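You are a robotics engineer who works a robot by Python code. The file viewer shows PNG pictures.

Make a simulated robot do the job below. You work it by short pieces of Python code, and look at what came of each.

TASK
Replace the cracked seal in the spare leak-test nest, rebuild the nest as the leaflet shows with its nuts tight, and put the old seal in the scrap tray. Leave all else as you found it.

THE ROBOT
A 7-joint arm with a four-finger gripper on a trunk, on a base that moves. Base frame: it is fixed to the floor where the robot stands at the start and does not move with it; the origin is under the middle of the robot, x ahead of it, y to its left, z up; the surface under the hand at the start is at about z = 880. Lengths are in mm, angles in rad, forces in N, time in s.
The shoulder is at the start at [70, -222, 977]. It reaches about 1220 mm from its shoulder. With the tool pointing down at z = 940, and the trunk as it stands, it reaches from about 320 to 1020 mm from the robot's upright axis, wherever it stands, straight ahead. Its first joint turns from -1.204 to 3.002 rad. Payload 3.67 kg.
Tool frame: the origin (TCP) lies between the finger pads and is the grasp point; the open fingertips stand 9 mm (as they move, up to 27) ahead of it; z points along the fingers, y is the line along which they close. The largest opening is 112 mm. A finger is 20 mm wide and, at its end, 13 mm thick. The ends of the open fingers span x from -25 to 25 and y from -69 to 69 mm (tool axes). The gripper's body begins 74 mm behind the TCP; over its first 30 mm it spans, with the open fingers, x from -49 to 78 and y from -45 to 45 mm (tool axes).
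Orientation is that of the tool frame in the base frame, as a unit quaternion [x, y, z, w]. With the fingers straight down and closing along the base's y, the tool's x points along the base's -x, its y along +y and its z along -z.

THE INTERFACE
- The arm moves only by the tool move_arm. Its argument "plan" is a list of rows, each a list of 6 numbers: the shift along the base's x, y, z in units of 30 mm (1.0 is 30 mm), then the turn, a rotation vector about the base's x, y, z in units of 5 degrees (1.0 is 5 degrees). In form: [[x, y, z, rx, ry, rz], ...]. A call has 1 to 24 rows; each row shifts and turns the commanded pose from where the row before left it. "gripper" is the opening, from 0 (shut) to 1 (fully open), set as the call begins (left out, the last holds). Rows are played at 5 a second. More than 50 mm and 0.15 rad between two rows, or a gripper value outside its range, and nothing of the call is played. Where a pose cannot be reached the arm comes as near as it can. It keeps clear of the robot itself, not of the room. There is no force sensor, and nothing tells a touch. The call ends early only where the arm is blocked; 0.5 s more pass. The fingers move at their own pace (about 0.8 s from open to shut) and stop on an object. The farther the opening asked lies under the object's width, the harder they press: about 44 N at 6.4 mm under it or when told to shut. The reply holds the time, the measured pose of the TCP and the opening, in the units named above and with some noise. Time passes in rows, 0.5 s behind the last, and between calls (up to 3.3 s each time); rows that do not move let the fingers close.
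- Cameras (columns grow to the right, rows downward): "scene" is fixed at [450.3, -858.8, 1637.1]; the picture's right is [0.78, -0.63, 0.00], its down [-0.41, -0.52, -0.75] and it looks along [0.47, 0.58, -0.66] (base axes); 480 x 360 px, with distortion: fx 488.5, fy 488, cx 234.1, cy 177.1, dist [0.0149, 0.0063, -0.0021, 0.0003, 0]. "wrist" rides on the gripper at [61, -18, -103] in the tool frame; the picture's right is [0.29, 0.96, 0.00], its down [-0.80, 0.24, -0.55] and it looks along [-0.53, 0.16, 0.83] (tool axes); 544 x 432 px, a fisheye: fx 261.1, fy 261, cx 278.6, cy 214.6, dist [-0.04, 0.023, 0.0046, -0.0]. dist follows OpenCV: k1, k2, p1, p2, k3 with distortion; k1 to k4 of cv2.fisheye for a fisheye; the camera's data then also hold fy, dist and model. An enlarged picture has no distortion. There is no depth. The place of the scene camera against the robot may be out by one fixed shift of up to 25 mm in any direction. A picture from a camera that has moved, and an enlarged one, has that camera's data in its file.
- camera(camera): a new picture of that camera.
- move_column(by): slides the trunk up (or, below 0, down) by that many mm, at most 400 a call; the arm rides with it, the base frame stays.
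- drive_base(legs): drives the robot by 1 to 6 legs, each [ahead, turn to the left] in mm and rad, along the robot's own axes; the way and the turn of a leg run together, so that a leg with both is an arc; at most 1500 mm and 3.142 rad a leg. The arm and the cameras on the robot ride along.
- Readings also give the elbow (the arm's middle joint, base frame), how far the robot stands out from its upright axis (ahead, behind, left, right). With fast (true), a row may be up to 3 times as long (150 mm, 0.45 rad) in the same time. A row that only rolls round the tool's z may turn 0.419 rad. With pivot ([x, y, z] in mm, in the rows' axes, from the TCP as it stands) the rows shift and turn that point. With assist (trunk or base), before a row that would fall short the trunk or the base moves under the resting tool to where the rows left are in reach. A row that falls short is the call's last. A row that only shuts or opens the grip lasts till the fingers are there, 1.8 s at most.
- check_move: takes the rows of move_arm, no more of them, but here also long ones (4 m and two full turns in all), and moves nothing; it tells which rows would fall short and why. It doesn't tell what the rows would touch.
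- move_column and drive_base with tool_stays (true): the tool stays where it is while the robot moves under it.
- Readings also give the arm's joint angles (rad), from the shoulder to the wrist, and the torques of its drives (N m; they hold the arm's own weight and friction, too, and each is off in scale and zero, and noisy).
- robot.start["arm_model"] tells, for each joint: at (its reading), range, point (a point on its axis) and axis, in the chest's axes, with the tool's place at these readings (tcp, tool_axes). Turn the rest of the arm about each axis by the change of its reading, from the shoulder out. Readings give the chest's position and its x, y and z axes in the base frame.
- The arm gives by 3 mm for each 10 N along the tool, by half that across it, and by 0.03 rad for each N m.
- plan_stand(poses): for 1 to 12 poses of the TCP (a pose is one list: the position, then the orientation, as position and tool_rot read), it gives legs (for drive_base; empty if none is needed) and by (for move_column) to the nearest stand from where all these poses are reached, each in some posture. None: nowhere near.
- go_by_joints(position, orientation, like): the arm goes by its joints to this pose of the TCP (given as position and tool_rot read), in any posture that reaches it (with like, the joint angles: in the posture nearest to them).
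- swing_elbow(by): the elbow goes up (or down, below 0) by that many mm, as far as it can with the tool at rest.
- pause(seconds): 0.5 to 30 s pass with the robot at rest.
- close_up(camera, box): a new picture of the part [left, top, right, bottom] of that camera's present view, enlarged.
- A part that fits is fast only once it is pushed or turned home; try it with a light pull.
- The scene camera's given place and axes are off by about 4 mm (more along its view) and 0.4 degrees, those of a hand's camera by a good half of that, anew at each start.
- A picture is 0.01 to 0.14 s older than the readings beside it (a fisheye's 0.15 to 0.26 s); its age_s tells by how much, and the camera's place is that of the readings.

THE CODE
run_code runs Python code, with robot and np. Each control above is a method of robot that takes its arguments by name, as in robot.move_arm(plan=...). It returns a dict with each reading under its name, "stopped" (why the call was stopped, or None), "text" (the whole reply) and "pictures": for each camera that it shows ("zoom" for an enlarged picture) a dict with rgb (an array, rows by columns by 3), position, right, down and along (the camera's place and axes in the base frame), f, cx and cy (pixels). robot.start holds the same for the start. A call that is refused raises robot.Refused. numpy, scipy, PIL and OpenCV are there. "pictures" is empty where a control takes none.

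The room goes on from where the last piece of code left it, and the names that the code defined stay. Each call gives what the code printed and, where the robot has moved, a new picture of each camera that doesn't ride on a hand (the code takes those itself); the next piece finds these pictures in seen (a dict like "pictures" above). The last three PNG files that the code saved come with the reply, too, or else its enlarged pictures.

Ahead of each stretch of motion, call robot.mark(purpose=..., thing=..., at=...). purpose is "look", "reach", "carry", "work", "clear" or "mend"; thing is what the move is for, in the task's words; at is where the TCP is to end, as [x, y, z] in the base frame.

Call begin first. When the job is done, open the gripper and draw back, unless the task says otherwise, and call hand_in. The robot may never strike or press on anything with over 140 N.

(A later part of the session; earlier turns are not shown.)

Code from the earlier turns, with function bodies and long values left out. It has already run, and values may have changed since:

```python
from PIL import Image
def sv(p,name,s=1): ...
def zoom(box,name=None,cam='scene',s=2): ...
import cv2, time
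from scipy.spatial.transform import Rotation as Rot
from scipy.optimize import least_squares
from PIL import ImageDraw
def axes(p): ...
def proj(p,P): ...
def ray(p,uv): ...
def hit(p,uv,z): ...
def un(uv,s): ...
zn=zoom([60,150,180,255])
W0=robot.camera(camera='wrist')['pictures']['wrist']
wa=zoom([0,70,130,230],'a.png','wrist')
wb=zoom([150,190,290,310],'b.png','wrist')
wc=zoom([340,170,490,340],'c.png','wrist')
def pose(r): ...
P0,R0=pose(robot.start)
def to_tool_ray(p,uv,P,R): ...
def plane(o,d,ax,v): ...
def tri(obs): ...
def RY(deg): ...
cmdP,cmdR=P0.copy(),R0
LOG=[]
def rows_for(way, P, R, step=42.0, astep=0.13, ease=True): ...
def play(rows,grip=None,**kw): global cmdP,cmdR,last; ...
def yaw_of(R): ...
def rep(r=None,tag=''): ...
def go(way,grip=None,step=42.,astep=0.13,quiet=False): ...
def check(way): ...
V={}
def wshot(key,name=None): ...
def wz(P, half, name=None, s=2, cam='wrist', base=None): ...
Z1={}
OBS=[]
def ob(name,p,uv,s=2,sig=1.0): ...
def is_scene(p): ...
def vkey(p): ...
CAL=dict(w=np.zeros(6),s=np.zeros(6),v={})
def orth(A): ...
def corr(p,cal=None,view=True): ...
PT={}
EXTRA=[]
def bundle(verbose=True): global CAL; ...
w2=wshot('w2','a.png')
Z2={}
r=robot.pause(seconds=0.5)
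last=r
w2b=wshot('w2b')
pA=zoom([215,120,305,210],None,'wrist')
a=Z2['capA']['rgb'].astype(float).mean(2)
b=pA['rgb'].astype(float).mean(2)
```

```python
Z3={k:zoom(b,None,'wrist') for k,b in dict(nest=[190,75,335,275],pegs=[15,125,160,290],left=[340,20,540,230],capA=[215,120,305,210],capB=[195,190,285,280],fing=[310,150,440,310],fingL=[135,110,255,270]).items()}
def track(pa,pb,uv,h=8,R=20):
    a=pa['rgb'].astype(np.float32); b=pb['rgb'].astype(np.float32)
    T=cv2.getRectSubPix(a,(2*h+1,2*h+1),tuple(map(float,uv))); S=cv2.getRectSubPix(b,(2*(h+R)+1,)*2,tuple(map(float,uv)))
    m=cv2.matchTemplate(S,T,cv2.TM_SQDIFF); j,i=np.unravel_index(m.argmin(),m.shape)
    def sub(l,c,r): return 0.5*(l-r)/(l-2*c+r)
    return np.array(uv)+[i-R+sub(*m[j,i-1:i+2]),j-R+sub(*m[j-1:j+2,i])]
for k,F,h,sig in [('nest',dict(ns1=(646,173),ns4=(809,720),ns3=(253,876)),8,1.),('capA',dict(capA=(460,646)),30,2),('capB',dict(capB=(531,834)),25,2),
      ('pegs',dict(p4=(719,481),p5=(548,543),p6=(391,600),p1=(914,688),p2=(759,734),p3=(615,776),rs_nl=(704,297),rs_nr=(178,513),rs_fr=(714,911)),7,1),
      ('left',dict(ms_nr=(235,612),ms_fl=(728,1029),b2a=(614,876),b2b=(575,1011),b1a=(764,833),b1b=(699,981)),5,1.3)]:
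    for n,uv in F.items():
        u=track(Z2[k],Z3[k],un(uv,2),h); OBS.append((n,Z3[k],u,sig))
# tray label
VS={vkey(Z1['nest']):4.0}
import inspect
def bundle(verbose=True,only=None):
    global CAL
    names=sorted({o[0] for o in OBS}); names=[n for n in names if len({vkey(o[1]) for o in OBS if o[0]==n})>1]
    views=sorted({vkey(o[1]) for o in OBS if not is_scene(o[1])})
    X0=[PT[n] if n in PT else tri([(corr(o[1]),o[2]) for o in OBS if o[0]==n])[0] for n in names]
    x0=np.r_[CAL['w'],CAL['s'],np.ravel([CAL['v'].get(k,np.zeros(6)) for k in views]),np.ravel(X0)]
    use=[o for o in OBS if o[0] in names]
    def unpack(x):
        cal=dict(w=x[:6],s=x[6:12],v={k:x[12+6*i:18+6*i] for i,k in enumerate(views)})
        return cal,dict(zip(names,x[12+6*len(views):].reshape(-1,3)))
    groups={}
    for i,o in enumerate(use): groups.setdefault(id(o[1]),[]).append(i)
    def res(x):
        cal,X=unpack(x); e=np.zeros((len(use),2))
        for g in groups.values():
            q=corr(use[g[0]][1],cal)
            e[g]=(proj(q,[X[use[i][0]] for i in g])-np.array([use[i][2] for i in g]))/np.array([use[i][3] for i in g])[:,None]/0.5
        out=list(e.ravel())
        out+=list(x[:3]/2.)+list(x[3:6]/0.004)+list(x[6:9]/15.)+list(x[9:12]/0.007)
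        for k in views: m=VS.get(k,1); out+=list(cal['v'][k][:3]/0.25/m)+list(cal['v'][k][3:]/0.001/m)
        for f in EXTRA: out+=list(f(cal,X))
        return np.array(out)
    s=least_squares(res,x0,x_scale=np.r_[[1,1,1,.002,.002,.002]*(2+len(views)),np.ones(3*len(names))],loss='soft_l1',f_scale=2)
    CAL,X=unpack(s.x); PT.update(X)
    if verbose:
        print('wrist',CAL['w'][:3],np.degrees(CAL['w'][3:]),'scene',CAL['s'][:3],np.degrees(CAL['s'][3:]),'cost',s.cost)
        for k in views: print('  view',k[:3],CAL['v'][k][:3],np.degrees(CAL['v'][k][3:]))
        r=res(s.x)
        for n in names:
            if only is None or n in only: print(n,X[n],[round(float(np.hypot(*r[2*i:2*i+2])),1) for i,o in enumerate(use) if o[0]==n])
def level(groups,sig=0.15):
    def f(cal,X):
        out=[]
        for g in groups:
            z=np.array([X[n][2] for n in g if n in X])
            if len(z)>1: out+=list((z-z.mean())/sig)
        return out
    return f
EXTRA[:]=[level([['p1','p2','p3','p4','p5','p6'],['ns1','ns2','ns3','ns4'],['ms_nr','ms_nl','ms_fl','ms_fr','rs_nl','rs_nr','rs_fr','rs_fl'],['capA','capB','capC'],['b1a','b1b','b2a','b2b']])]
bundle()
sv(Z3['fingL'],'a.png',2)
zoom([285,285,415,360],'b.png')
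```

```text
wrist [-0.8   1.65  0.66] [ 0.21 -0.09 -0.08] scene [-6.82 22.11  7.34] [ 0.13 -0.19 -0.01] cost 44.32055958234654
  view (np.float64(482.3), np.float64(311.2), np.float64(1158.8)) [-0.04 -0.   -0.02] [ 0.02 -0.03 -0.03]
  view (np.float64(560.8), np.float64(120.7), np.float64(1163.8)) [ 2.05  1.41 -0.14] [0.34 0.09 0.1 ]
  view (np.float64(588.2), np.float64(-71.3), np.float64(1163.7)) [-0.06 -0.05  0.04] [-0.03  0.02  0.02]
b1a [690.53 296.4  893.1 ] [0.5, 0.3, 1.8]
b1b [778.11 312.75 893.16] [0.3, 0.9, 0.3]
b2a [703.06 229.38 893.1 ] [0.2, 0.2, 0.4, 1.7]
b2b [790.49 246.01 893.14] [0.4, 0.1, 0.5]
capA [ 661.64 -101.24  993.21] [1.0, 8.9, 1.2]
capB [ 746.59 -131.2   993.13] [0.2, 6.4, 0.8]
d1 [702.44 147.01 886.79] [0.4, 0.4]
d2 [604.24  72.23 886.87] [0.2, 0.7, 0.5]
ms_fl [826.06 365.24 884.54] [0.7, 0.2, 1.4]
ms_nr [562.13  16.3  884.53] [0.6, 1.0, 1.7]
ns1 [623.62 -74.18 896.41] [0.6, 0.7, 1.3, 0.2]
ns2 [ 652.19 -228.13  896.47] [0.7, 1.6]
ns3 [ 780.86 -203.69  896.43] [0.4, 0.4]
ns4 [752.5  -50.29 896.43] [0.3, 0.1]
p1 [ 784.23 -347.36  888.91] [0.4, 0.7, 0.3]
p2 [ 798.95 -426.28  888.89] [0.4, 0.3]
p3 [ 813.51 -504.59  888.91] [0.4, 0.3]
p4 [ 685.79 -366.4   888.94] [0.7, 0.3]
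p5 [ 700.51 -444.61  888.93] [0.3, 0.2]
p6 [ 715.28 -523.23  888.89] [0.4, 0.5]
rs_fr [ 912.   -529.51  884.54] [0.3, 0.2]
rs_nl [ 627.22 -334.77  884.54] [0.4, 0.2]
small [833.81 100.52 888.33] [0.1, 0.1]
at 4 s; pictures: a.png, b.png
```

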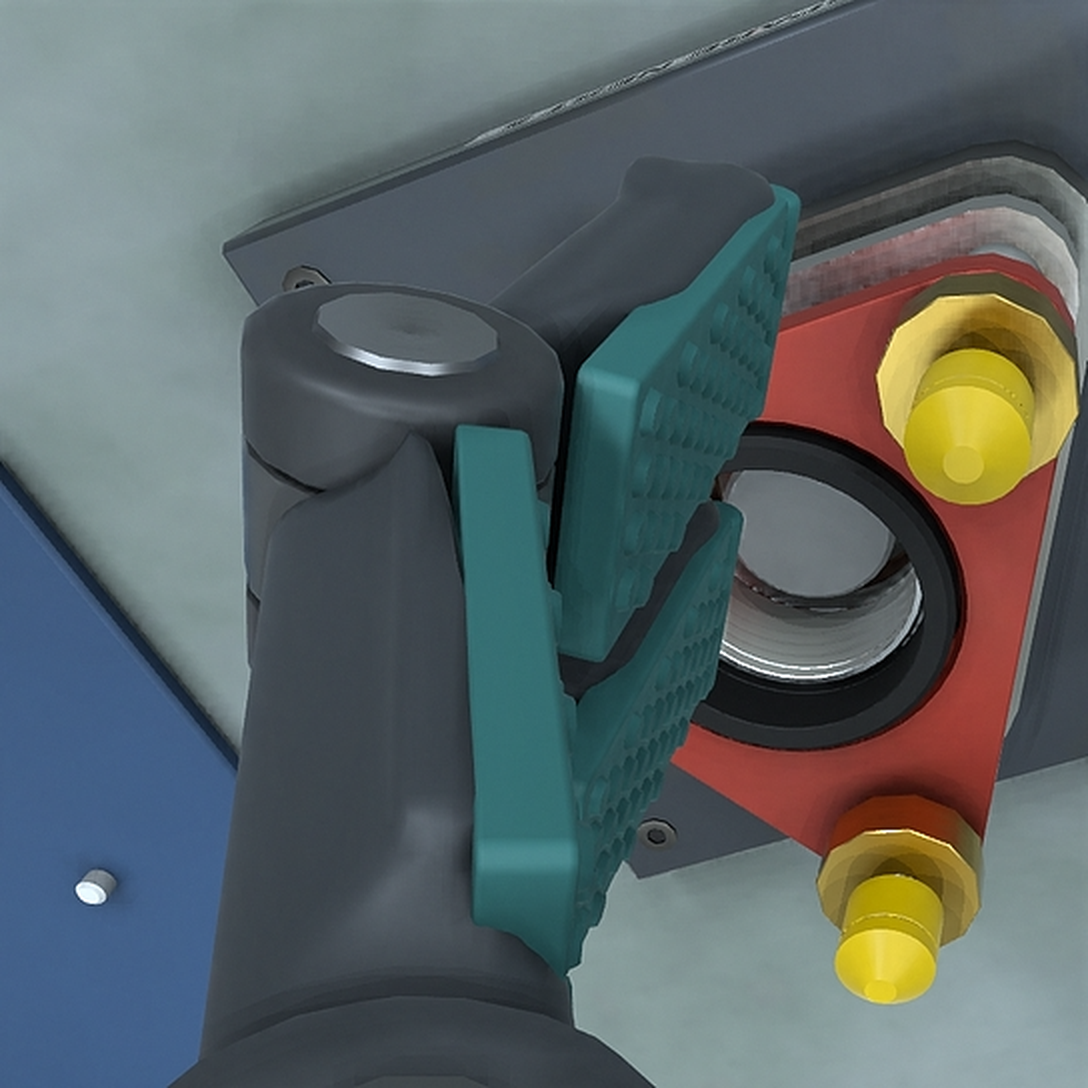

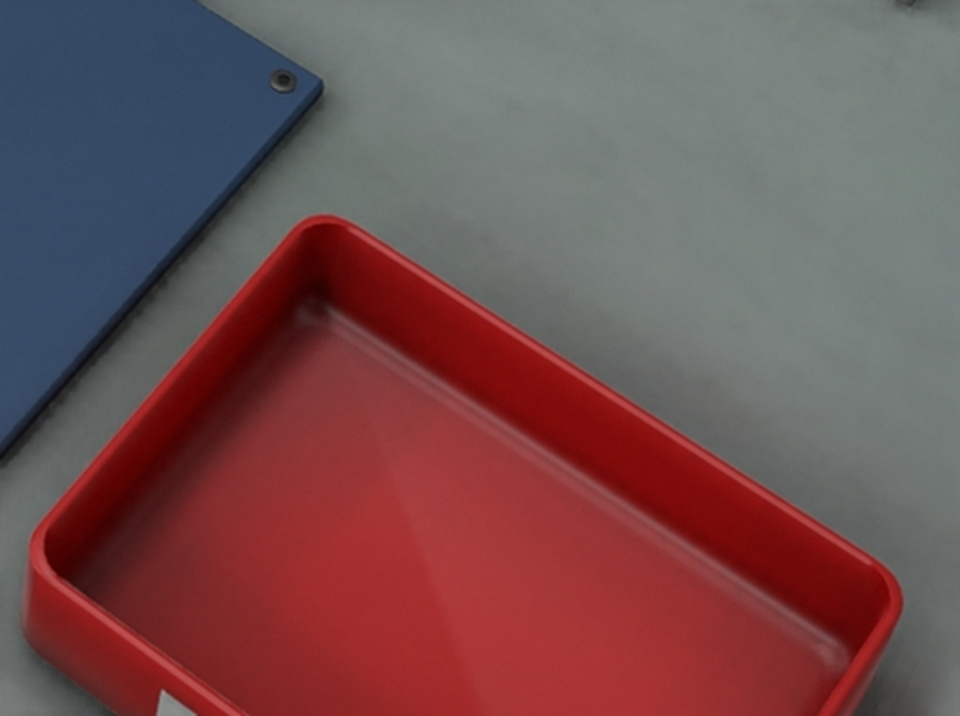

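```python
OBS[:]=[o for o in OBS if not (o[1] is Z1['nest'] and o[0].startswith('cap'))]
bundle(only=['capA','capB','p1','p4','ns1'])
PT['capC']=hit(corr(zn),un((524,331),2.5),PT['capA'][2]); A,B,C=[PT[k][:2] for k in('capA','capB','capC')]
CEN=(A+B+C)/3; print(A,B,C,CEN,[np.linalg.norm(v-CEN) for v in (A,B,C)],[np.degrees(np.arctan2(*(v-CEN)[::-1])) for v in (A,B,C)])
def circ(c,r,z,n=72): t=np.linspace(0,2*np.pi,n+1); return np.c_[c[0]+r*np.cos(t),c[1]+r*np.sin(t),np.full(n+1,z)]
def overlay(p,curves,name,s=2,crop=None,raw=False):
    q=p if raw else corr(p); im=Image.fromarray(p['rgb'].astype(np.uint8)); im=im.resize((int(im.width*s),int(im.height*s)),Image.LANCZOS); d=ImageDraw.Draw(im)
    cols=['cyan','magenta','lime','red','white','blue']
    for i,c in enumerate(curves):
        u=(proj(q,c)+.5)*s-.5
        for x,y in u: d.ellipse([x-.8,y-.8,x+.8,y+.8],fill=cols[i%6])
    if crop: im=im.crop(crop)
    im.save(name)
def zr_at(p,uv,c,r,s=2):
    # height at which the pixel's ray meets the near (and far) wall of an upright cylinder
    q=corr(p); o=q['position']; d=ray(q,un(uv,s)); e=o[:2]-c[:2]; a=d[:2]@d[:2]; b=2*e@d[:2]; cc=e@e-r*r; D=max(b*b-4*a*cc,0)
    return np.array([o[2]+d[2]*(-b-np.sqrt(D))/2/a,o[2]+d[2]*(-b+np.sqrt(D))/2/a])
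def rad_at(p,uv,c,s=2):
    q=corr(p); o=q['position']; d=ray(q,un(uv,s)); e=c[:2]-o[:2]; return abs(e[0]*d[1]-e[1]*d[0])/np.hypot(*d[:2])
print('cap r',rad_at(zn,(490,385),C,2.5),rad_at(zn,(566,375),C,2.5),'nut r',rad_at(zn,(476,425),C,2.5),rad_at(zn,(605,420),C,2.5))
print('cap shoulder',zr_at(zn,(528,378),C,8,2.5),'bottom',zr_at(zn,(531,418),C,8,2.5))
print('nut top',zr_at(zn,(543,456),C,13,2.5),'bottom',zr_at(zn,(545,484),C,13,2.5))
print('red top',zr_at(zn,(548,497),C,13,2.5),'bot',zr_at(zn,(550,515),C,13,2.5))
print('sleeve r',rad_at(zn,(533,540),C,2.5),rad_at(zn,(599,535),C,2.5),'foot',zr_at(zn,(568,576),C,7,2.5))
print('body top',zr_at(zn,(572,596),C,14,2.5),'bot',zr_at(zn,(574,617),C,14,2.5))
print('base top',zr_at(zn,(578,653),C,17,2.5),'bot',zr_at(zn,(581,686),C,17,2.5))
cv=[]
for c in (A,B,C): cv+=[circ(c,2.4,993.2),circ(c,8,987),circ(c,8,974),circ(c,13,968),circ(c,13,959),circ(CEN,26,960)]
overlay(zn,cv,'a.png',2.5); overlay(Z3['nest'],cv,'b.png',2)
```

```text
wrist [0.27 1.41 0.56] [ 0.2  -0.09 -0.09] scene [-6.19 21.    5.41] [ 0.06 -0.2   0.  ] cost 11.962586967706189
  view (np.float64(482.3), np.float64(311.2), np.float64(1158.8)) [-0.04 -0.    0.04] [ 0.01  0.01 -0.03]
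  view (np.float64(560.8), np.float64(120.7), np.float64(1163.8)) [ 1.75 -0.19 -0.27] [0.06 0.09 0.14]
  view (np.float64(588.2), np.float64(-71.3), np.float64(1163.7)) [-0.04  0.03 -0.02] [-0.   -0.02  0.01]
capA [ 661.88 -100.24  992.65] [0.5, 0.2]
capB [ 746.97 -130.44  992.72] [0.4, 0.3]
ns1 [623.46 -73.31 895.82] [0.6, 0.5, 0.7, 0.5]
p1 [ 784.31 -347.19  888.32] [0.2, 0.4, 0.3]
p4 [ 685.85 -366.29  888.36] [0.6, 0.3]
[ 661.88 -100.24] [ 746.97 -130.44] [ 678.47 -189.32] [ 695.77 -140.  ] [np.float64(52.24269756163419), np.float64(52.082794415632804), np.float64(52.264930637059514)] [np.float64(130.45081445901076), np.float64(10.580227939618503), np.float64(-109.33276787441565)]
cap r 9.767256427066362 6.742502908093679 nut r 14.741594911514035 12.965944641240398
cap shoulder [985.84 971.76] bottom [973.67 960.  ]
nut top [966.55 942.73] bottom [957.89 934.13]
red top [953.77 929.87] bot [948.06 924.21]
sleeve r 8.52479026155928 6.142459427544001 foot [922.01 909.35]
body top [922.58 895.4 ] bot [915.65 888.51]
base top [906.73 873.35] bot [895.5  862.29]
at 4 s; pictures: a.png, b.png
```

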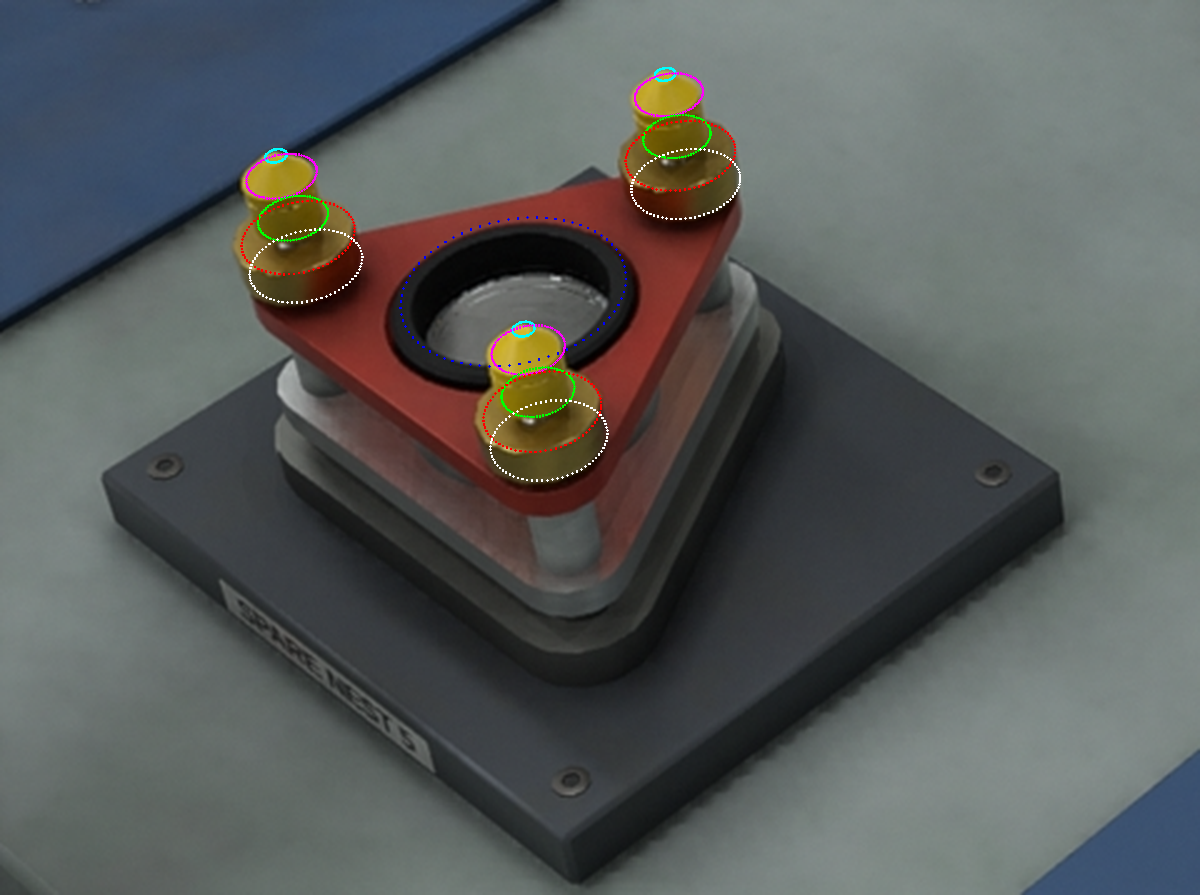

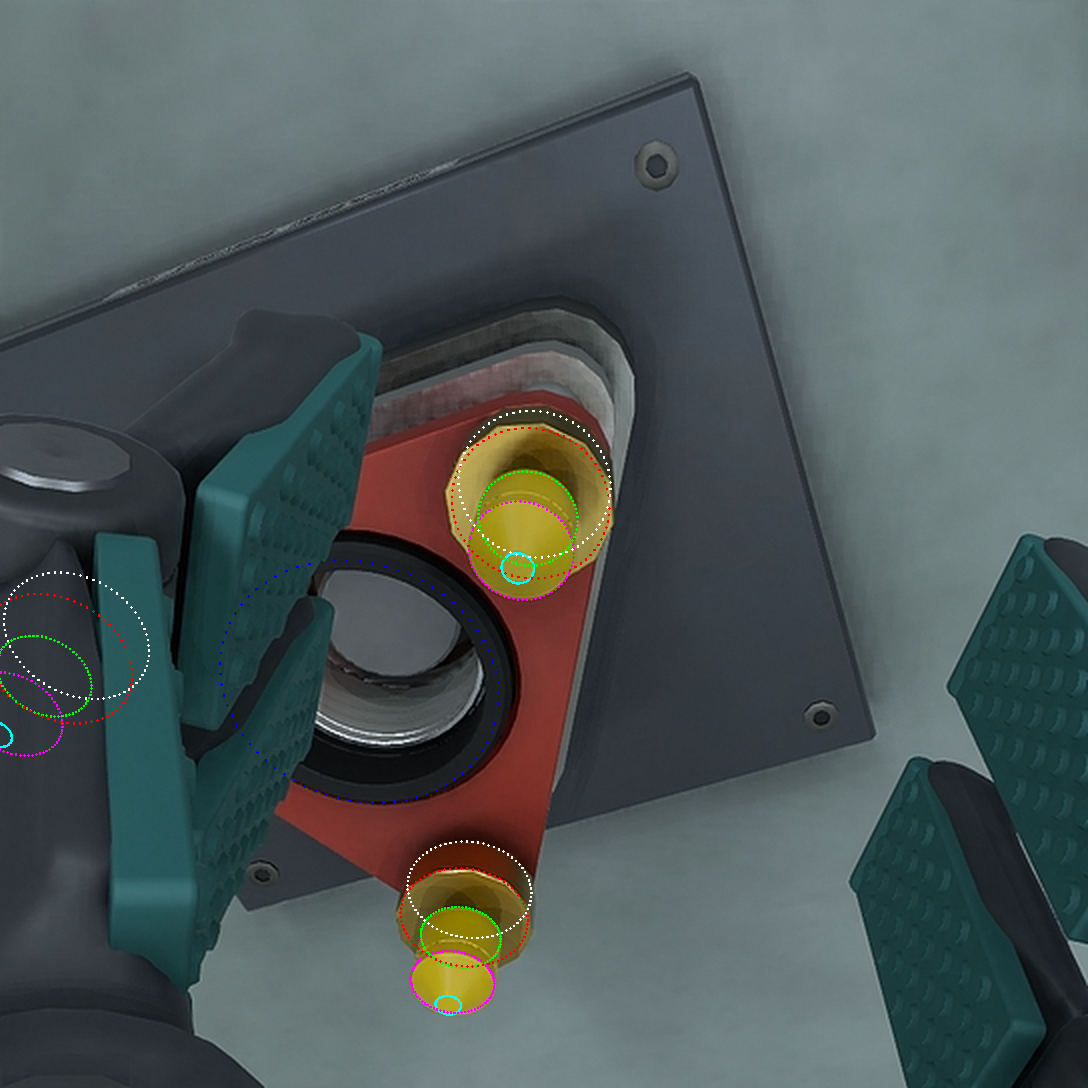

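```python
# mount of the wrist camera in the tool frame, from the start readings
MA=np.array([R0.inv().apply(a) for a in orth(axes(W0))]); MP=R0.inv().apply(W0['position']-P0)
ms=[];mp=[]
for p,r in [(W0,robot.start),(V['w1'][0],LOG[0][2]),(w2,LOG[1][2]),(w2b,last)]:
    P,R=pose(r); ms.append(R.inv().apply(orth(axes(p)))); mp.append(R.inv().apply(p['position']-P)); print(mp[-1],ms[-1][2].round(4).tolist())
MA=orth(np.mean(ms,0)); MP=np.mean(mp,0)
def tool_pic(p):
    q=dict(p); q['position']=MP; q['right'],q['down'],q['along']=MA; return q
def tcorr(p,cal=None): return corr(tool_pic(p),cal,view=False)
def tplane(p,uv,ax,v,s=2):
    q=tcorr(p); return plane(q['position'],ray(q,un(uv,s)),ax,v)
for xk in (26,27):
  print([tplane(p,uv,0,xk) for p,uv in [(wc,(692,465)),(wa,(605,902)),(Z3['fing'],(725,462)),(Z3['fingL'],(408,329)),(wc,(535,875)),(wb,(182,825))]])
print([tplane(Z3['fing'],uv,1,35.2) for uv in [(349,145),(262,320),(217,405),(148,550),(530,406),(402,608),(335,715),(236,866)]])
print([tplane(wc,uv,1,56.5) for uv in [(280,148),(193,288),(150,350),(82,462),(520,408),(375,565),(303,648),(207,760)]])
print([tplane(Z3['fingL'],uv,1,-35.2) for uv in [(798,198),(742,512),(638,385),(603,655)]])
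```

```text
[  61.31  -18.01 -103.44] [-0.5307, 0.1604, 0.8323]
[  61.01  -19.6  -103.28] [-0.5318, 0.1621, 0.8312]
[  61.72  -17.58 -102.53] [-0.53, 0.16, 0.8328]
[  61.41  -18.59 -103.15] [-0.5295, 0.1602, 0.8331]
[array([ 26.  ,  65.19, -43.65]), array([ 26.  , -64.31, -43.34]), array([ 26.  ,  45.43, -30.12]), array([ 26.  , -44.57, -29.55]), array([ 26.  ,  26.41, -79.2 ]), array([ 26.  , -25.72, -79.11])]
[array([ 27.  ,  62.75, -45.41]), array([ 27.  , -62.94, -45.11]), array([ 27.  ,  43.57, -32.28]), array([ 27.  , -43.78, -31.73]), array([ 27.  ,  25.12, -79.91]), array([ 27.  , -25.49, -79.83])]
[array([23.47, 35.2 , 19.  ]), array([ 4.84, 35.2 , 18.91]), array([-5.66, 35.2 , 19.47]), array([-24.3 ,  35.2 ,  18.68]), array([ 23.88,  35.2 , -25.14]), array([  6.38,  35.2 , -25.28]), array([ -4.28,  35.2 , -25.44]), array([-22.06,  35.2 , -25.2 ])]
[array([23.17, 56.5 ,  6.52]), array([ 4.01, 56.5 ,  6.09]), array([-6.1 , 56.5 ,  6.66]), array([-25.02,  56.5 ,   5.99]), array([ 23.65,  56.5 , -37.65]), array([  5.09,  56.5 , -37.39]), array([ -6.1 ,  56.5 , -37.59]), array([-23.36,  56.5 , -37.99])]
[array([ 17.71, -35.2 ,  38.87]), array([-15.86, -35.2 ,  39.31]), array([ 21.69, -35.2 , -19.27]), array([  2.29, -35.2 , -19.13])]
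at 4 s; pictures: none, as the robot has not moved
```

```python
def tip(w): return 9+np.sqrt(56.2**2-(w/2-15)**2)-38.4
def flow_rows(way,P,R,v=44.,acc=16.,w=0.135,blend=18.):
    # way: (pos, yaw or rot[, top speed of that stretch in mm a row]); corners are rounded, start and end are soft
    pts=[np.array(P,float)]; rs=[R]; vs=[]
    for e in way:
        pts.append(np.array(e[0],float)); rs.append(e[1] if isinstance(e[1],Rot) else RY(e[1])); vs.append(e[2] if len(e)>2 else v)
    X=[np.r_[pts[0],0,0,0]]
    for i in range(1,len(pts)): X.append(np.r_[pts[i],X[-1][3:]+(rs[i]*rs[i-1].inv()).as_rotvec()])
    X=np.array(X); k=v/w
    def ln(d): return max(np.linalg.norm(d[:3]),np.linalg.norm(d[3:])*k)
    D=[X[0]]; VV=[vs[0]]
    def line(a,b,vv):
        n=max(1,int(ln(b-a)/0.5))
        for t in np.linspace(0,1,n+1)[1:]: D.append(a+(b-a)*t); VV.append(vv)
    cur=X[0]
    for i in range(1,len(X)):
        if i<len(X)-1 and blend>0:
            d0=X[i]-X[i-1]; d1=X[i+1]-X[i]
            b0=min(blend,0.45*ln(d0)); b1=min(blend,0.45*ln(d1))
            a=X[i]-d0*b0/max(ln(d0),1e-9); b=X[i]+d1*b1/max(ln(d1),1e-9); line(cur,a,vs[i-1])
            for t in np.linspace(0,1,41)[1:]: D.append((1-t)**2*a+2*t*(1-t)*X[i]+t*t*b); VV.append(vs[i-1] if t<.5 else vs[i])
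            cur=b
        else: line(cur,X[i],vs[i-1]); cur=X[i]
    D=np.array(D); ds=np.array([ln(d) for d in np.diff(D,axis=0)])+1e-9; VV=np.array(VV,float)
    VV[0]=min(VV[0],6); VV[-1]=min(VV[-1],1.5)
    for i in range(len(ds)): VV[i+1]=min(VV[i+1],np.sqrt(VV[i]**2+2*acc*ds[i]))
    for i in range(len(ds))[::-1]: VV[i]=min(VV[i],np.sqrt(VV[i+1]**2+2*acc*ds[i]))
    T=np.r_[0,np.cumsum(2*ds/(VV[1:]+VV[:-1]))]; n=max(1,int(np.ceil(T[-1])))
    Y=np.array([np.interp(np.linspace(0,T[-1],n+1),T,D[:,j]) for j in range(6)]).T
    d=np.diff(Y,axis=0); return [list(np.r_[q[:3]/30,np.degrees(q[3:])/5]) for q in d]
MPS=list(mp); MAS=list(ms)
def est():
    # pose of the TCP from the wrist camera's given place (finer than the readings)
    p=robot.camera(camera='wrist')['pictures']['wrist']
    R=Rot.from_matrix(orth(axes(p)).T@MA); P=np.array(p['position'])-R.apply(MP)
    return P,R,p
def rep(r=None,tag=''):
    r=r or last; P,R=pose(r); Pe,Re,p=est()
    MPS.append(R.inv().apply(p['position']-P)); MAS.append(R.inv().apply(orth(axes(p))))
    print(tag,'t',r['time_s'],'cmd',cmdP,'read',P,'cam',Pe,'err',Pe-cmdP,'rpy',yaw_of(Re),'cmdyaw %.1f'%yaw_of(cmdR)[2],'grip',r['grip_width'],'stop',r['stopped'])
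    print('    q',np.array(r['joint angles']),'tau',np.array(r['joint torques']))
    return Pe,Re
def move(way,grip=None,hold=0,tag='',**kw):
    rows=flow_rows(way,cmdP,cmdR,**kw)+[[0]*6]*hold
    while rows:
        r=play(rows[:24],grip); rows=rows[24:]
        if r['stopped']: print('STOPPED',r['text']); rep(r,tag); raise RuntimeError('stopped')
    return rep(r,tag)
robot.mark(purpose='reach',thing='first cap',at=[A[0],A[1],998])
move([([A[0]-1.5,A[1],1030],-25)],grip=36,hold=1)
w3=wshot('w3','a.png')
Z4=dict(cap=wz(PT['capA'],55,'b.png'))
print(proj(corr(Z4['cap']),PT['capA'])*2+.5)
```

```text
t 4.9 cmd [ 660.38 -100.24 1030.  ] read [ 661.2 -101.5 1030.7] cam [ 659.88 -100.53 1029.88] err [-0.5  -0.29 -0.12] rpy [ -0.1   -0.2  -24.82] cmdyaw -25.0 grip 35.8 stop None
    q [ 2.02  0.69  1.55  1.85  1.98  1.73 -1.52] tau [37.59 -2.55 22.39 -5.01  0.03  0.03  0.05]
[[547.02 553.97]]
at 5 s; pictures: scene, a.png, b.png
```

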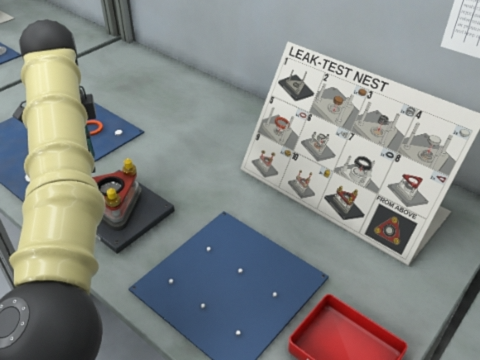

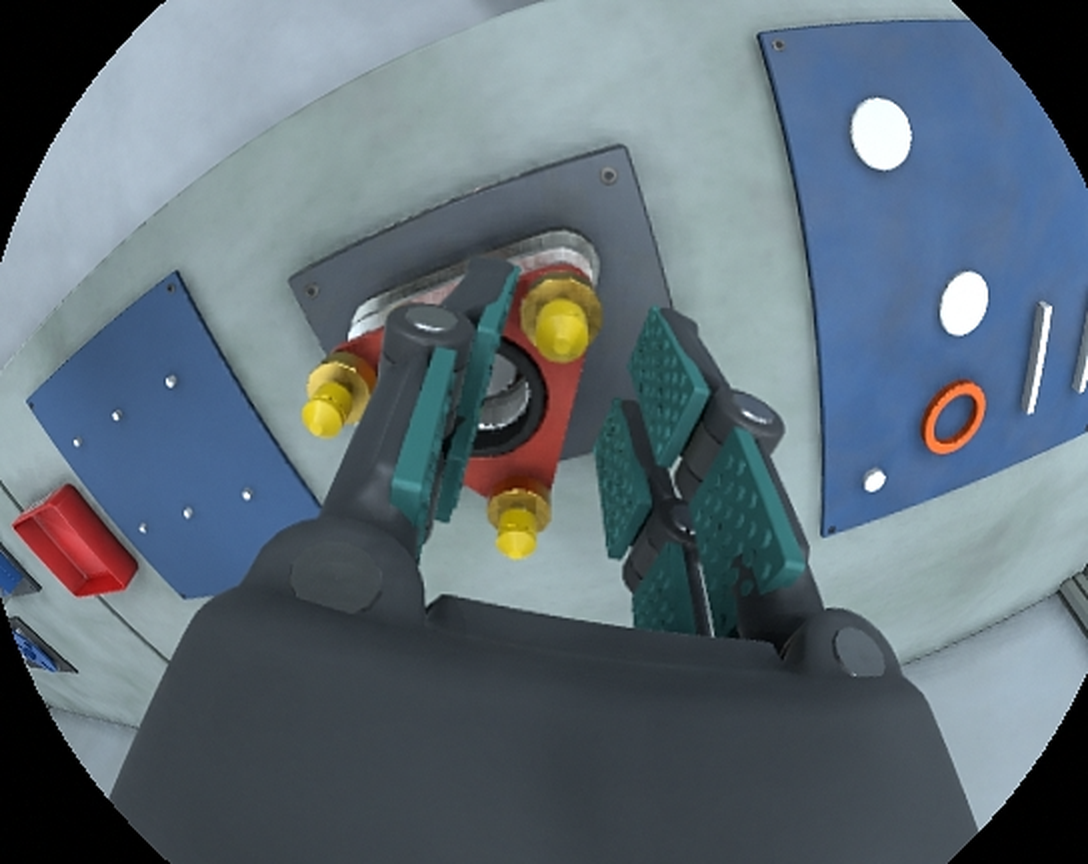

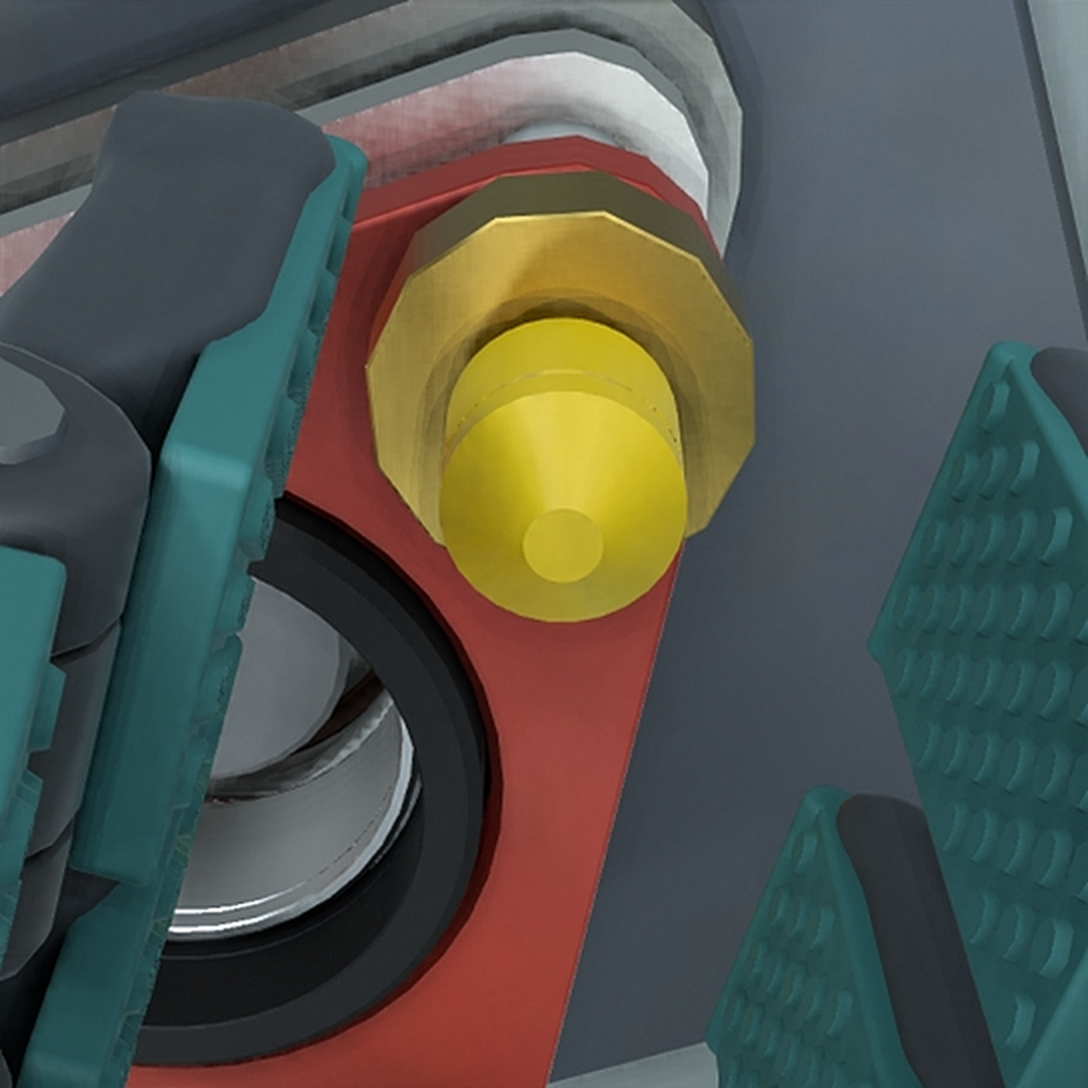

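```python
from scipy import ndimage as ndi
def rect(q,c,half,res=0.1):
    g=np.arange(-half,half+res/2,res); X,Y=np.meshgrid(g,g)   # columns: +x, rows: +y
    u=proj(q,np.c_[X.ravel()+c[0],Y.ravel()+c[1],np.full(X.size,c[2])]).astype(np.float32)
    return cv2.remap(q['rgb'].astype(np.float32),u[:,0].reshape(X.shape),u[:,1].reshape(X.shape),cv2.INTER_LINEAR,borderMode=cv2.BORDER_REPLICATE),g
def montage(ims,name,ncol=6,size=200):
    n=len(ims); M=Image.new('RGB',(size*min(n,ncol),size*((n-1)//ncol+1)))
    for i,(t,im) in enumerate(ims):
        I=Image.fromarray(np.clip(im,0,255).astype(np.uint8)).resize((size,size),Image.LANCZOS); ImageDraw.Draw(I).text((2,2),t,fill='yellow'); M.paste(I,((i%ncol)*size,(i//ncol)*size))
    M.save(name)
b=w3; ims=[]; Z4={}
for n in ['ns1','ns2','ms_nr','rs_nl','rs_nr','p1','p2','p4','p5','p6','capA','capB','capC','small']:
    if n not in PT: continue
    Z4[n]=wz(PT[n],45,base=b); im,g=rect(corr(Z4[n]),PT[n],10); ims.append((n,im))
montage(ims,'a.png',5)
```

```text
at 5 s; pictures: a.png
```

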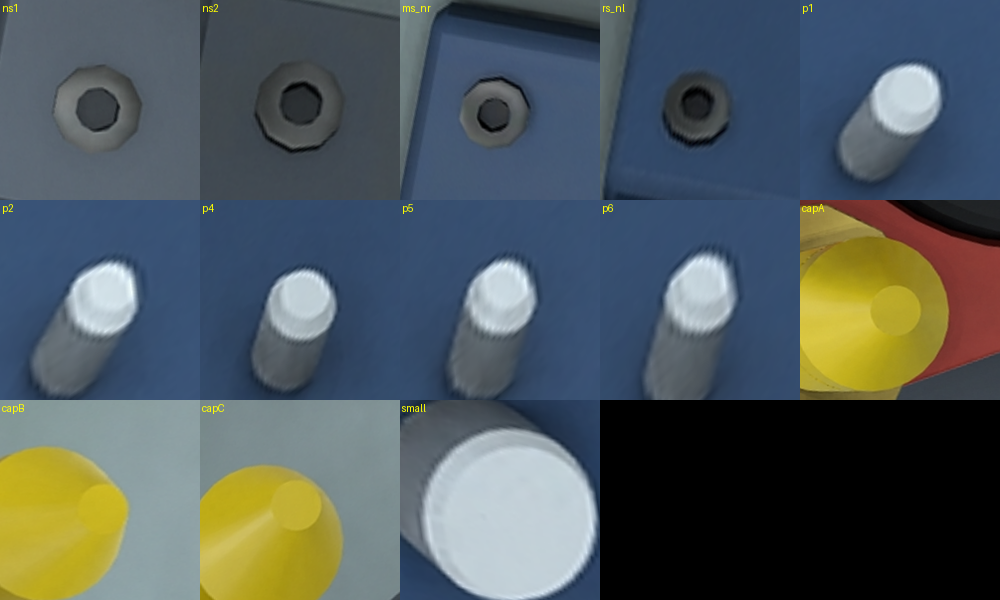

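```python
def find_circle(q,c,r,search=3.,res=0.08,sign=0,arc=None,ch=None):
    half=r+search+1; im,g=rect(q,c,half,res)
    if ch is not None: im=(im@np.array(ch,np.float32))[...,None]
    gx=ndi.gaussian_filter(im,(1.3,1.3,0),order=(0,1,0)); gy=ndi.gaussian_filter(im,(1.3,1.3,0),order=(1,0,0))
    th=np.radians(np.arange(0,360,4.) if arc is None else np.concatenate([np.arange(a,b,3.) for a,b in arc]))
    m=int(search/res); c0=(len(g)-1)//2; S=np.zeros((2*m+1,2*m+1))
    for t in th:
        x=c0+r/res*np.cos(t); y=c0+r/res*np.sin(t)
        a=cv2.getRectSubPix(gx,(2*m+1,2*m+1),(x,y))*np.cos(t)+cv2.getRectSubPix(gy,(2*m+1,2*m+1),(x,y))*np.sin(t)
        if a.ndim==2: a=a[...,None]
        v=np.linalg.norm(a,axis=2) if sign==0 else np.maximum(0,sign*a.mean(2))
        S+=np.sqrt(v)
    S=ndi.gaussian_filter(S/len(th),0.8); j,i=np.unravel_index(S.argmax(),S.shape)
    X=np.array([c[0]+g[c0]+(i-m)*res,c[1]+g[c0]+(j-m)*res,c[2]])
    vis=im if im.shape[2]==3 else np.repeat(im,3,2)
    vis=np.ascontiguousarray(np.clip(vis,0,255))
    for t in th[::2]: cv2.circle(vis,(int(round(c0+i-m+r/res*np.cos(t))),int(round(c0+j-m+r/res*np.sin(t)))),max(0,int(len(g)/300)),(255,0,0),-1)
    return X,S.max()/np.median(S),vis
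def lmr(n):
    if n.startswith('ns'): return 2.1,1
    if n[:2] in('ms','rs'): return 1.65,1
    if n[0]=='p': return 3.1,-1
    if n.startswith('cap'): return 2.5,0
def marks(names,pics=None,name='m.png',add=True,base=None,minq=1.5):
    base=base or robot.camera(camera='wrist')['pictures']['wrist']; ims=[]; out={}
    for n in names:
        z=pics[n] if pics else wz(PT[n],45,base=base); q=corr(z); r,sg=lmr(n)
        c=PT[n]-([0,0,0.5] if n[0]=='p' else 0)
        X,s,vis=find_circle(q,c,r,sign=sg); X[2]=PT[n][2]; ims.append((n+' %.1f'%s,vis)); out[n]=X-PT[n]
        if add and s>minq: OBS.append((n,z,proj(q,X)[0],max(1.,0.12*z['f']/np.linalg.norm(X-q['position'])/0.5)))
    if name: montage(ims,name,6,170)
    return out
VS[vkey(w3)]=2.; VS[vkey(w2b)]=2.; VS[vkey(W0)]=2.
OBS.append(('capC',zn,np.array(un((524,331),2.5)),1.)) if not any(o[0]=='capC' for o in OBS) else None
print(marks(list(k for k in Z4 if k!='small'),Z4))
bundle()
```

```text
{'ns1': array([-0.18,  1.02,  0.  ]), 'ns2': array([0.14, 0.38, 0.  ]), 'ms_nr': array([-0.61,  1.55,  0.  ]), 'rs_nl': array([-0.29,  0.35,  0.  ]), 'p1': array([ 0.98, -1.02,  0.  ]), 'p2': array([ 0.82, -1.26,  0.  ]), 'p4': array([ 0.1 , -0.38,  0.  ]), 'p5': array([ 0.58, -0.46,  0.  ]), 'p6': array([ 0.02, -0.94,  0.  ]), 'capA': array([-0.42,  1.1 ,  0.  ]), 'capB': array([0.38, 0.94, 0.  ]), 'capC': array([-0.34,  0.54,  0.  ])}
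wrist [0.38 1.22 0.42] [ 0.25 -0.11 -0.06] scene [-8.41 20.88  8.08] [ 0.09 -0.19  0.  ] cost 20.35009414185505
  view (np.float64(482.3), np.float64(311.2), np.float64(1158.8)) [-0.22  0.07  0.08] [-0.01 -0.03 -0.05]
  view (np.float64(560.8), np.float64(120.7), np.float64(1163.8)) [ 2.25 -0.26 -0.47] [0.03 0.05 0.11]
  view (np.float64(588.2), np.float64(-71.3), np.float64(1163.7)) [ 0.39 -0.27 -0.5 ] [-0.05 -0.02  0.  ]
  view (np.float64(596.2), np.float64(-91.2), np.float64(1132.8)) [-0.57  0.36  0.59] [0.12 0.01 0.01]
b1a [689.55 297.15 893.5 ] [0.6, 0.3, 1.6]
b1b [777.04 313.43 893.56] [0.3, 0.7, 0.2]
b2a [702.04 230.17 893.51] [0.3, 0.4, 0.1, 1.4]
b2b [789.5  246.78 893.55] [0.6, 0.4, 0.4]
capA [660.98 -99.58 993.21] [0.6, 0.4, 0.5]
capB [ 745.89 -129.7   993.3 ] [0.6, 0.8, 0.3]
capC [ 677.38 -188.47  993.24] [0.5, 0.2]
d1 [701.32 147.78 887.3 ] [0.7, 0.7]
d2 [603.18  73.32 887.32] [0.6, 0.4, 0.6]
ms_fl [824.83 365.7  885.09] [0.9, 0.5, 1.2]
ms_nr [560.98  17.85 885.15] [0.1, 1.3, 0.9, 0.3]
ns1 [622.76 -72.79 896.84] [0.8, 0.5, 0.5, 0.4, 0.4]
ns2 [ 651.33 -226.62  896.87] [0.9, 0.4, 0.4]
ns3 [ 779.87 -202.27  896.84] [0.3, 0.3]
ns4 [751.5  -48.92 896.87] [0.3, 0.1]
p1 [ 783.08 -346.31  889.53] [0.5, 0.6, 1.0, 0.8]
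p2 [ 797.76 -425.02  889.51] [0.2, 0.9, 0.4]
p3 [ 812.38 -503.12  889.51] [0.4, 0.3]
p4 [ 684.76 -364.99  889.55] [0.7, 0.1, 0.2]
p5 [ 699.7  -442.97  889.52] [0.3, 1.1, 0.7]
p6 [ 714.01 -521.67  889.48] [0.8, 0.3, 0.5]
rs_fr [ 910.79 -528.06  885.12] [0.2, 0.1]
rs_nl [ 626.16 -333.1   885.09] [0.4, 0.4, 0.3]
small [832.62 101.18 889.  ] [0.1, 0.1]
at 5 s; pictures: m.png
```

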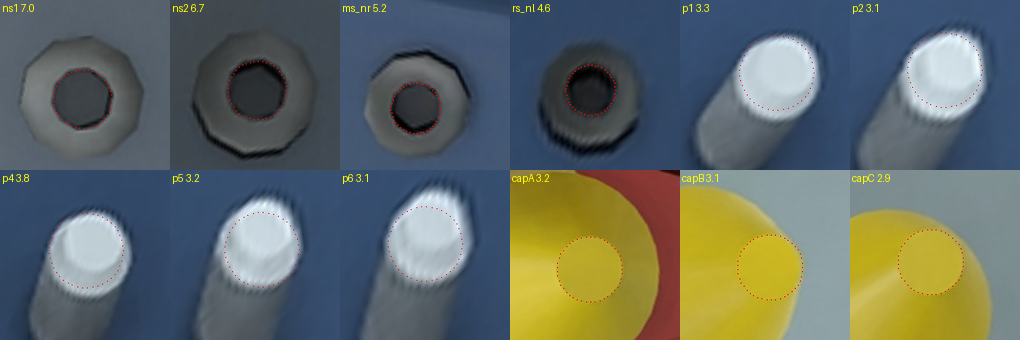

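```python
def tool_in_map(p):
    q=corr(p); m=tcorr(p); R=Rot.from_matrix(axes(q).T@axes(m)); return q['position']-R.apply(m['position']),R
Pm,Rm=tool_in_map(w3); print(Pm,yaw_of(Rm),'err',Pm-cmdP)
A,B,C=[PT[k][:2].copy() for k in('capA','capB','capC')]; CEN=(A+B+C)/3
e=Pm-cmdP
move([(np.r_[A,1018]-e,-25,12),(np.r_[A,999]-e,-25,12)])
r=play([[0]*6],grip=0); rep(r)
w=wshot('g1','a.png'); z=wz(PT['capA'],60,'b.png')
```

```text
[ 660.21 -101.13 1029.46] [ -0.12  -0.08 -24.82] err [-0.17 -0.89 -0.54]
 t 5.8 cmd [661.15 -98.69 999.54] read [661.5 -98.3 999.2] cam [659.85 -99.64 999.73] err [-1.29 -0.95  0.19] rpy [ -0.1   -0.24 -24.8 ] cmdyaw -25.0 grip 35.8 stop None
    q [ 2.    0.7   1.53  1.88  1.95  1.69 -1.51] tau [38.01 -1.85 22.5  -5.18  0.08  0.01  0.07]
 t 6.7 cmd [661.15 -98.69 999.54] read [659.  -98.9 998.8] cam [ 659.34 -100.02  999.32] err [-1.81 -1.32 -0.22] rpy [ -0.48  -0.15 -24.73] cmdyaw -25.0 grip 12.2 stop None
    q [ 2.    0.7   1.53  1.88  1.95  1.7  -1.51] tau [38.66 -3.4  23.87 -6.99 -0.78 -1.59  0.16]
at 7 s; pictures: scene, a.png, b.png
```

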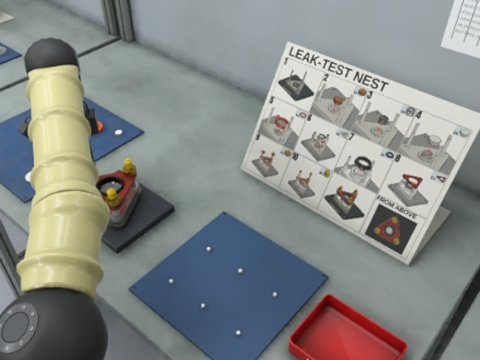

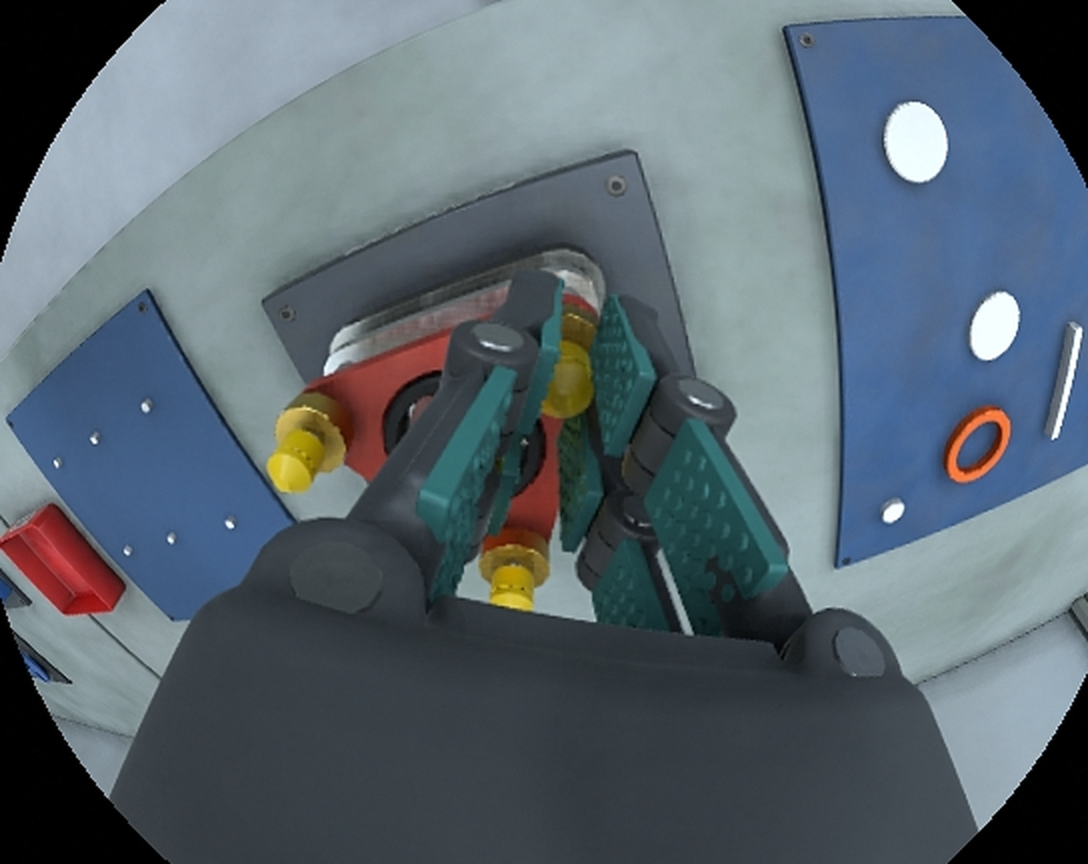

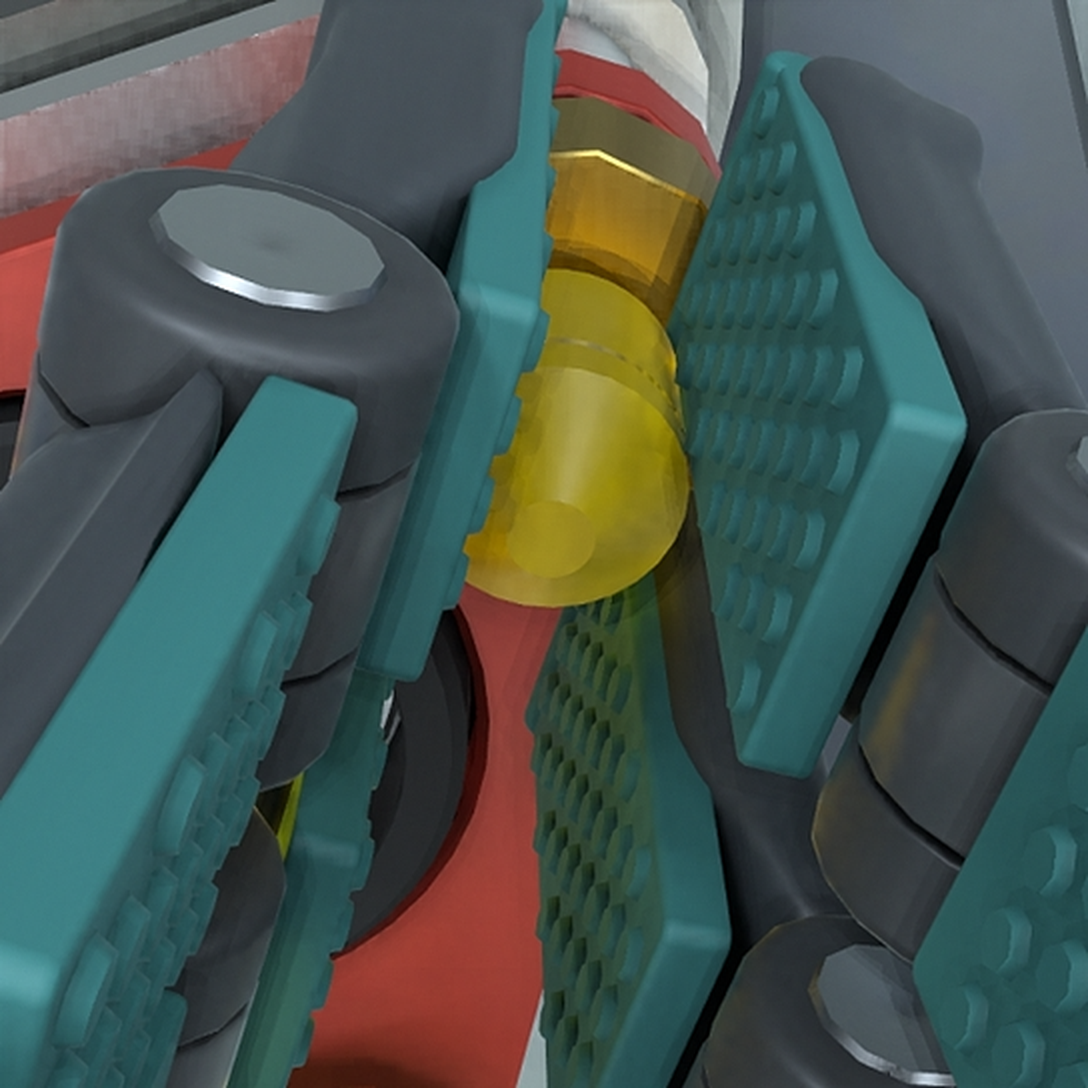

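```python
AM=robot.start['arm_model']
def fk(q):
    T=Rot.identity(); t=np.zeros(3); pts=[];axs=[]
    for i in range(7):
        p=np.array(AM['point'][i]); a=np.array(AM['axis'][i]); a=a/np.linalg.norm(a)
        pw=T.apply(p)+t; aw=T.apply(a); pts.append(pw); axs.append(aw)
        Ri=Rot.from_rotvec(aw*(q[i]-AM['at'][i])); t=Ri.apply(t-pw)+pw; T=Ri*T
    return T.apply(AM['tcp'])+t,np.array(pts),np.array(axs)
def wrench(r,r0,ahead=20):
    # force of the room on the hand, from the change of the drives' torques
    tcp,pts,axs=fk(r['joint angles']); c=tcp-[0,0,ahead]
    J=np.c_[np.cross(axs,(c-pts)/1000),axs[:,2]]
    d=np.array(r['joint torques'])-np.array(r0['joint torques']); W=1/np.array([.8,.8,.6,.5,.1,.1,.08])
    return -np.linalg.lstsq(J*W[:,None],d*W,rcond=None)[0]
def locate(names,p=None,name=None,sig=1.):
    p=p or robot.camera(camera='wrist')['pictures']['wrist']; k=vkey(p); VS[k]=2.
    n0=len(OBS); marks(names,name=name,base=p); new=OBS[n0:]
    def res(x):
        cal=dict(CAL,v={k:x}); out=[]
        for n,z,uv,s in new: out+=list((proj(corr(z,cal),PT[n])[0]-uv)/s/0.5)
        return np.r_[out,x[:3]/0.6,x[3:]/0.0015]
    s=least_squares(res,np.zeros(6),x_scale=[1,1,1,.002,.002,.002],loss='soft_l1',f_scale=2); CAL['v'][k]=s.x
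    Pm,Rm=tool_in_map(p); print('  located',Pm,yaw_of(Rm),'err',Pm-cmdP,'res',np.round(np.hypot(*s.fun[:-6].reshape(-1,2).T),1))
    return Pm,Rm,p
free=LOG[-2][2]; print(wrench(last,free))
Pm,Rm,p=locate(['ns1','ns2','ms_nr','rs_nl','capC'])
X,s,vis=find_circle(corr(z),PT['capA'],2.5); print(X,s,'in tool',Rm.inv().apply(X-Pm))
robot.mark(purpose='work',thing='first cap',at=[A[0],A[1],1008])
move([(cmdP+[-0.5,-0.3,8],-25,4)]); print(wrench(last,free))
z=wz(PT['capA']+[0,0,5],60,'b.png')
```

```text
[-5.69 -4.86 -1.26  0.09]
  located [ 659.09 -100.61  999.1 ] [ -0.39  -0.1  -24.76] err [-2.05 -1.91 -0.44] res [0.7 0.7 0.4 0.8 0.5]
[660.88 -99.44 993.21] 1.9291296958748856 in tool [-1.12  1.84  5.87]
 t 7.6 cmd [ 660.65  -98.99 1007.54] read [ 660.8  -99.3 1007.5] cam [ 660.09  -99.16 1008.08] err [-0.56 -0.17  0.54] rpy [ -0.22  -0.13 -24.81] cmdyaw -25.0 grip 12.2 stop None
    q [ 1.99  0.7   1.55  1.87  1.95  1.71 -1.51] tau [38.51 -2.23 22.41 -6.17 -0.21 -0.16  0.03]
[-1.5  -0.21 -0.52 -0.04]
at 8 s; pictures: scene, b.png
```

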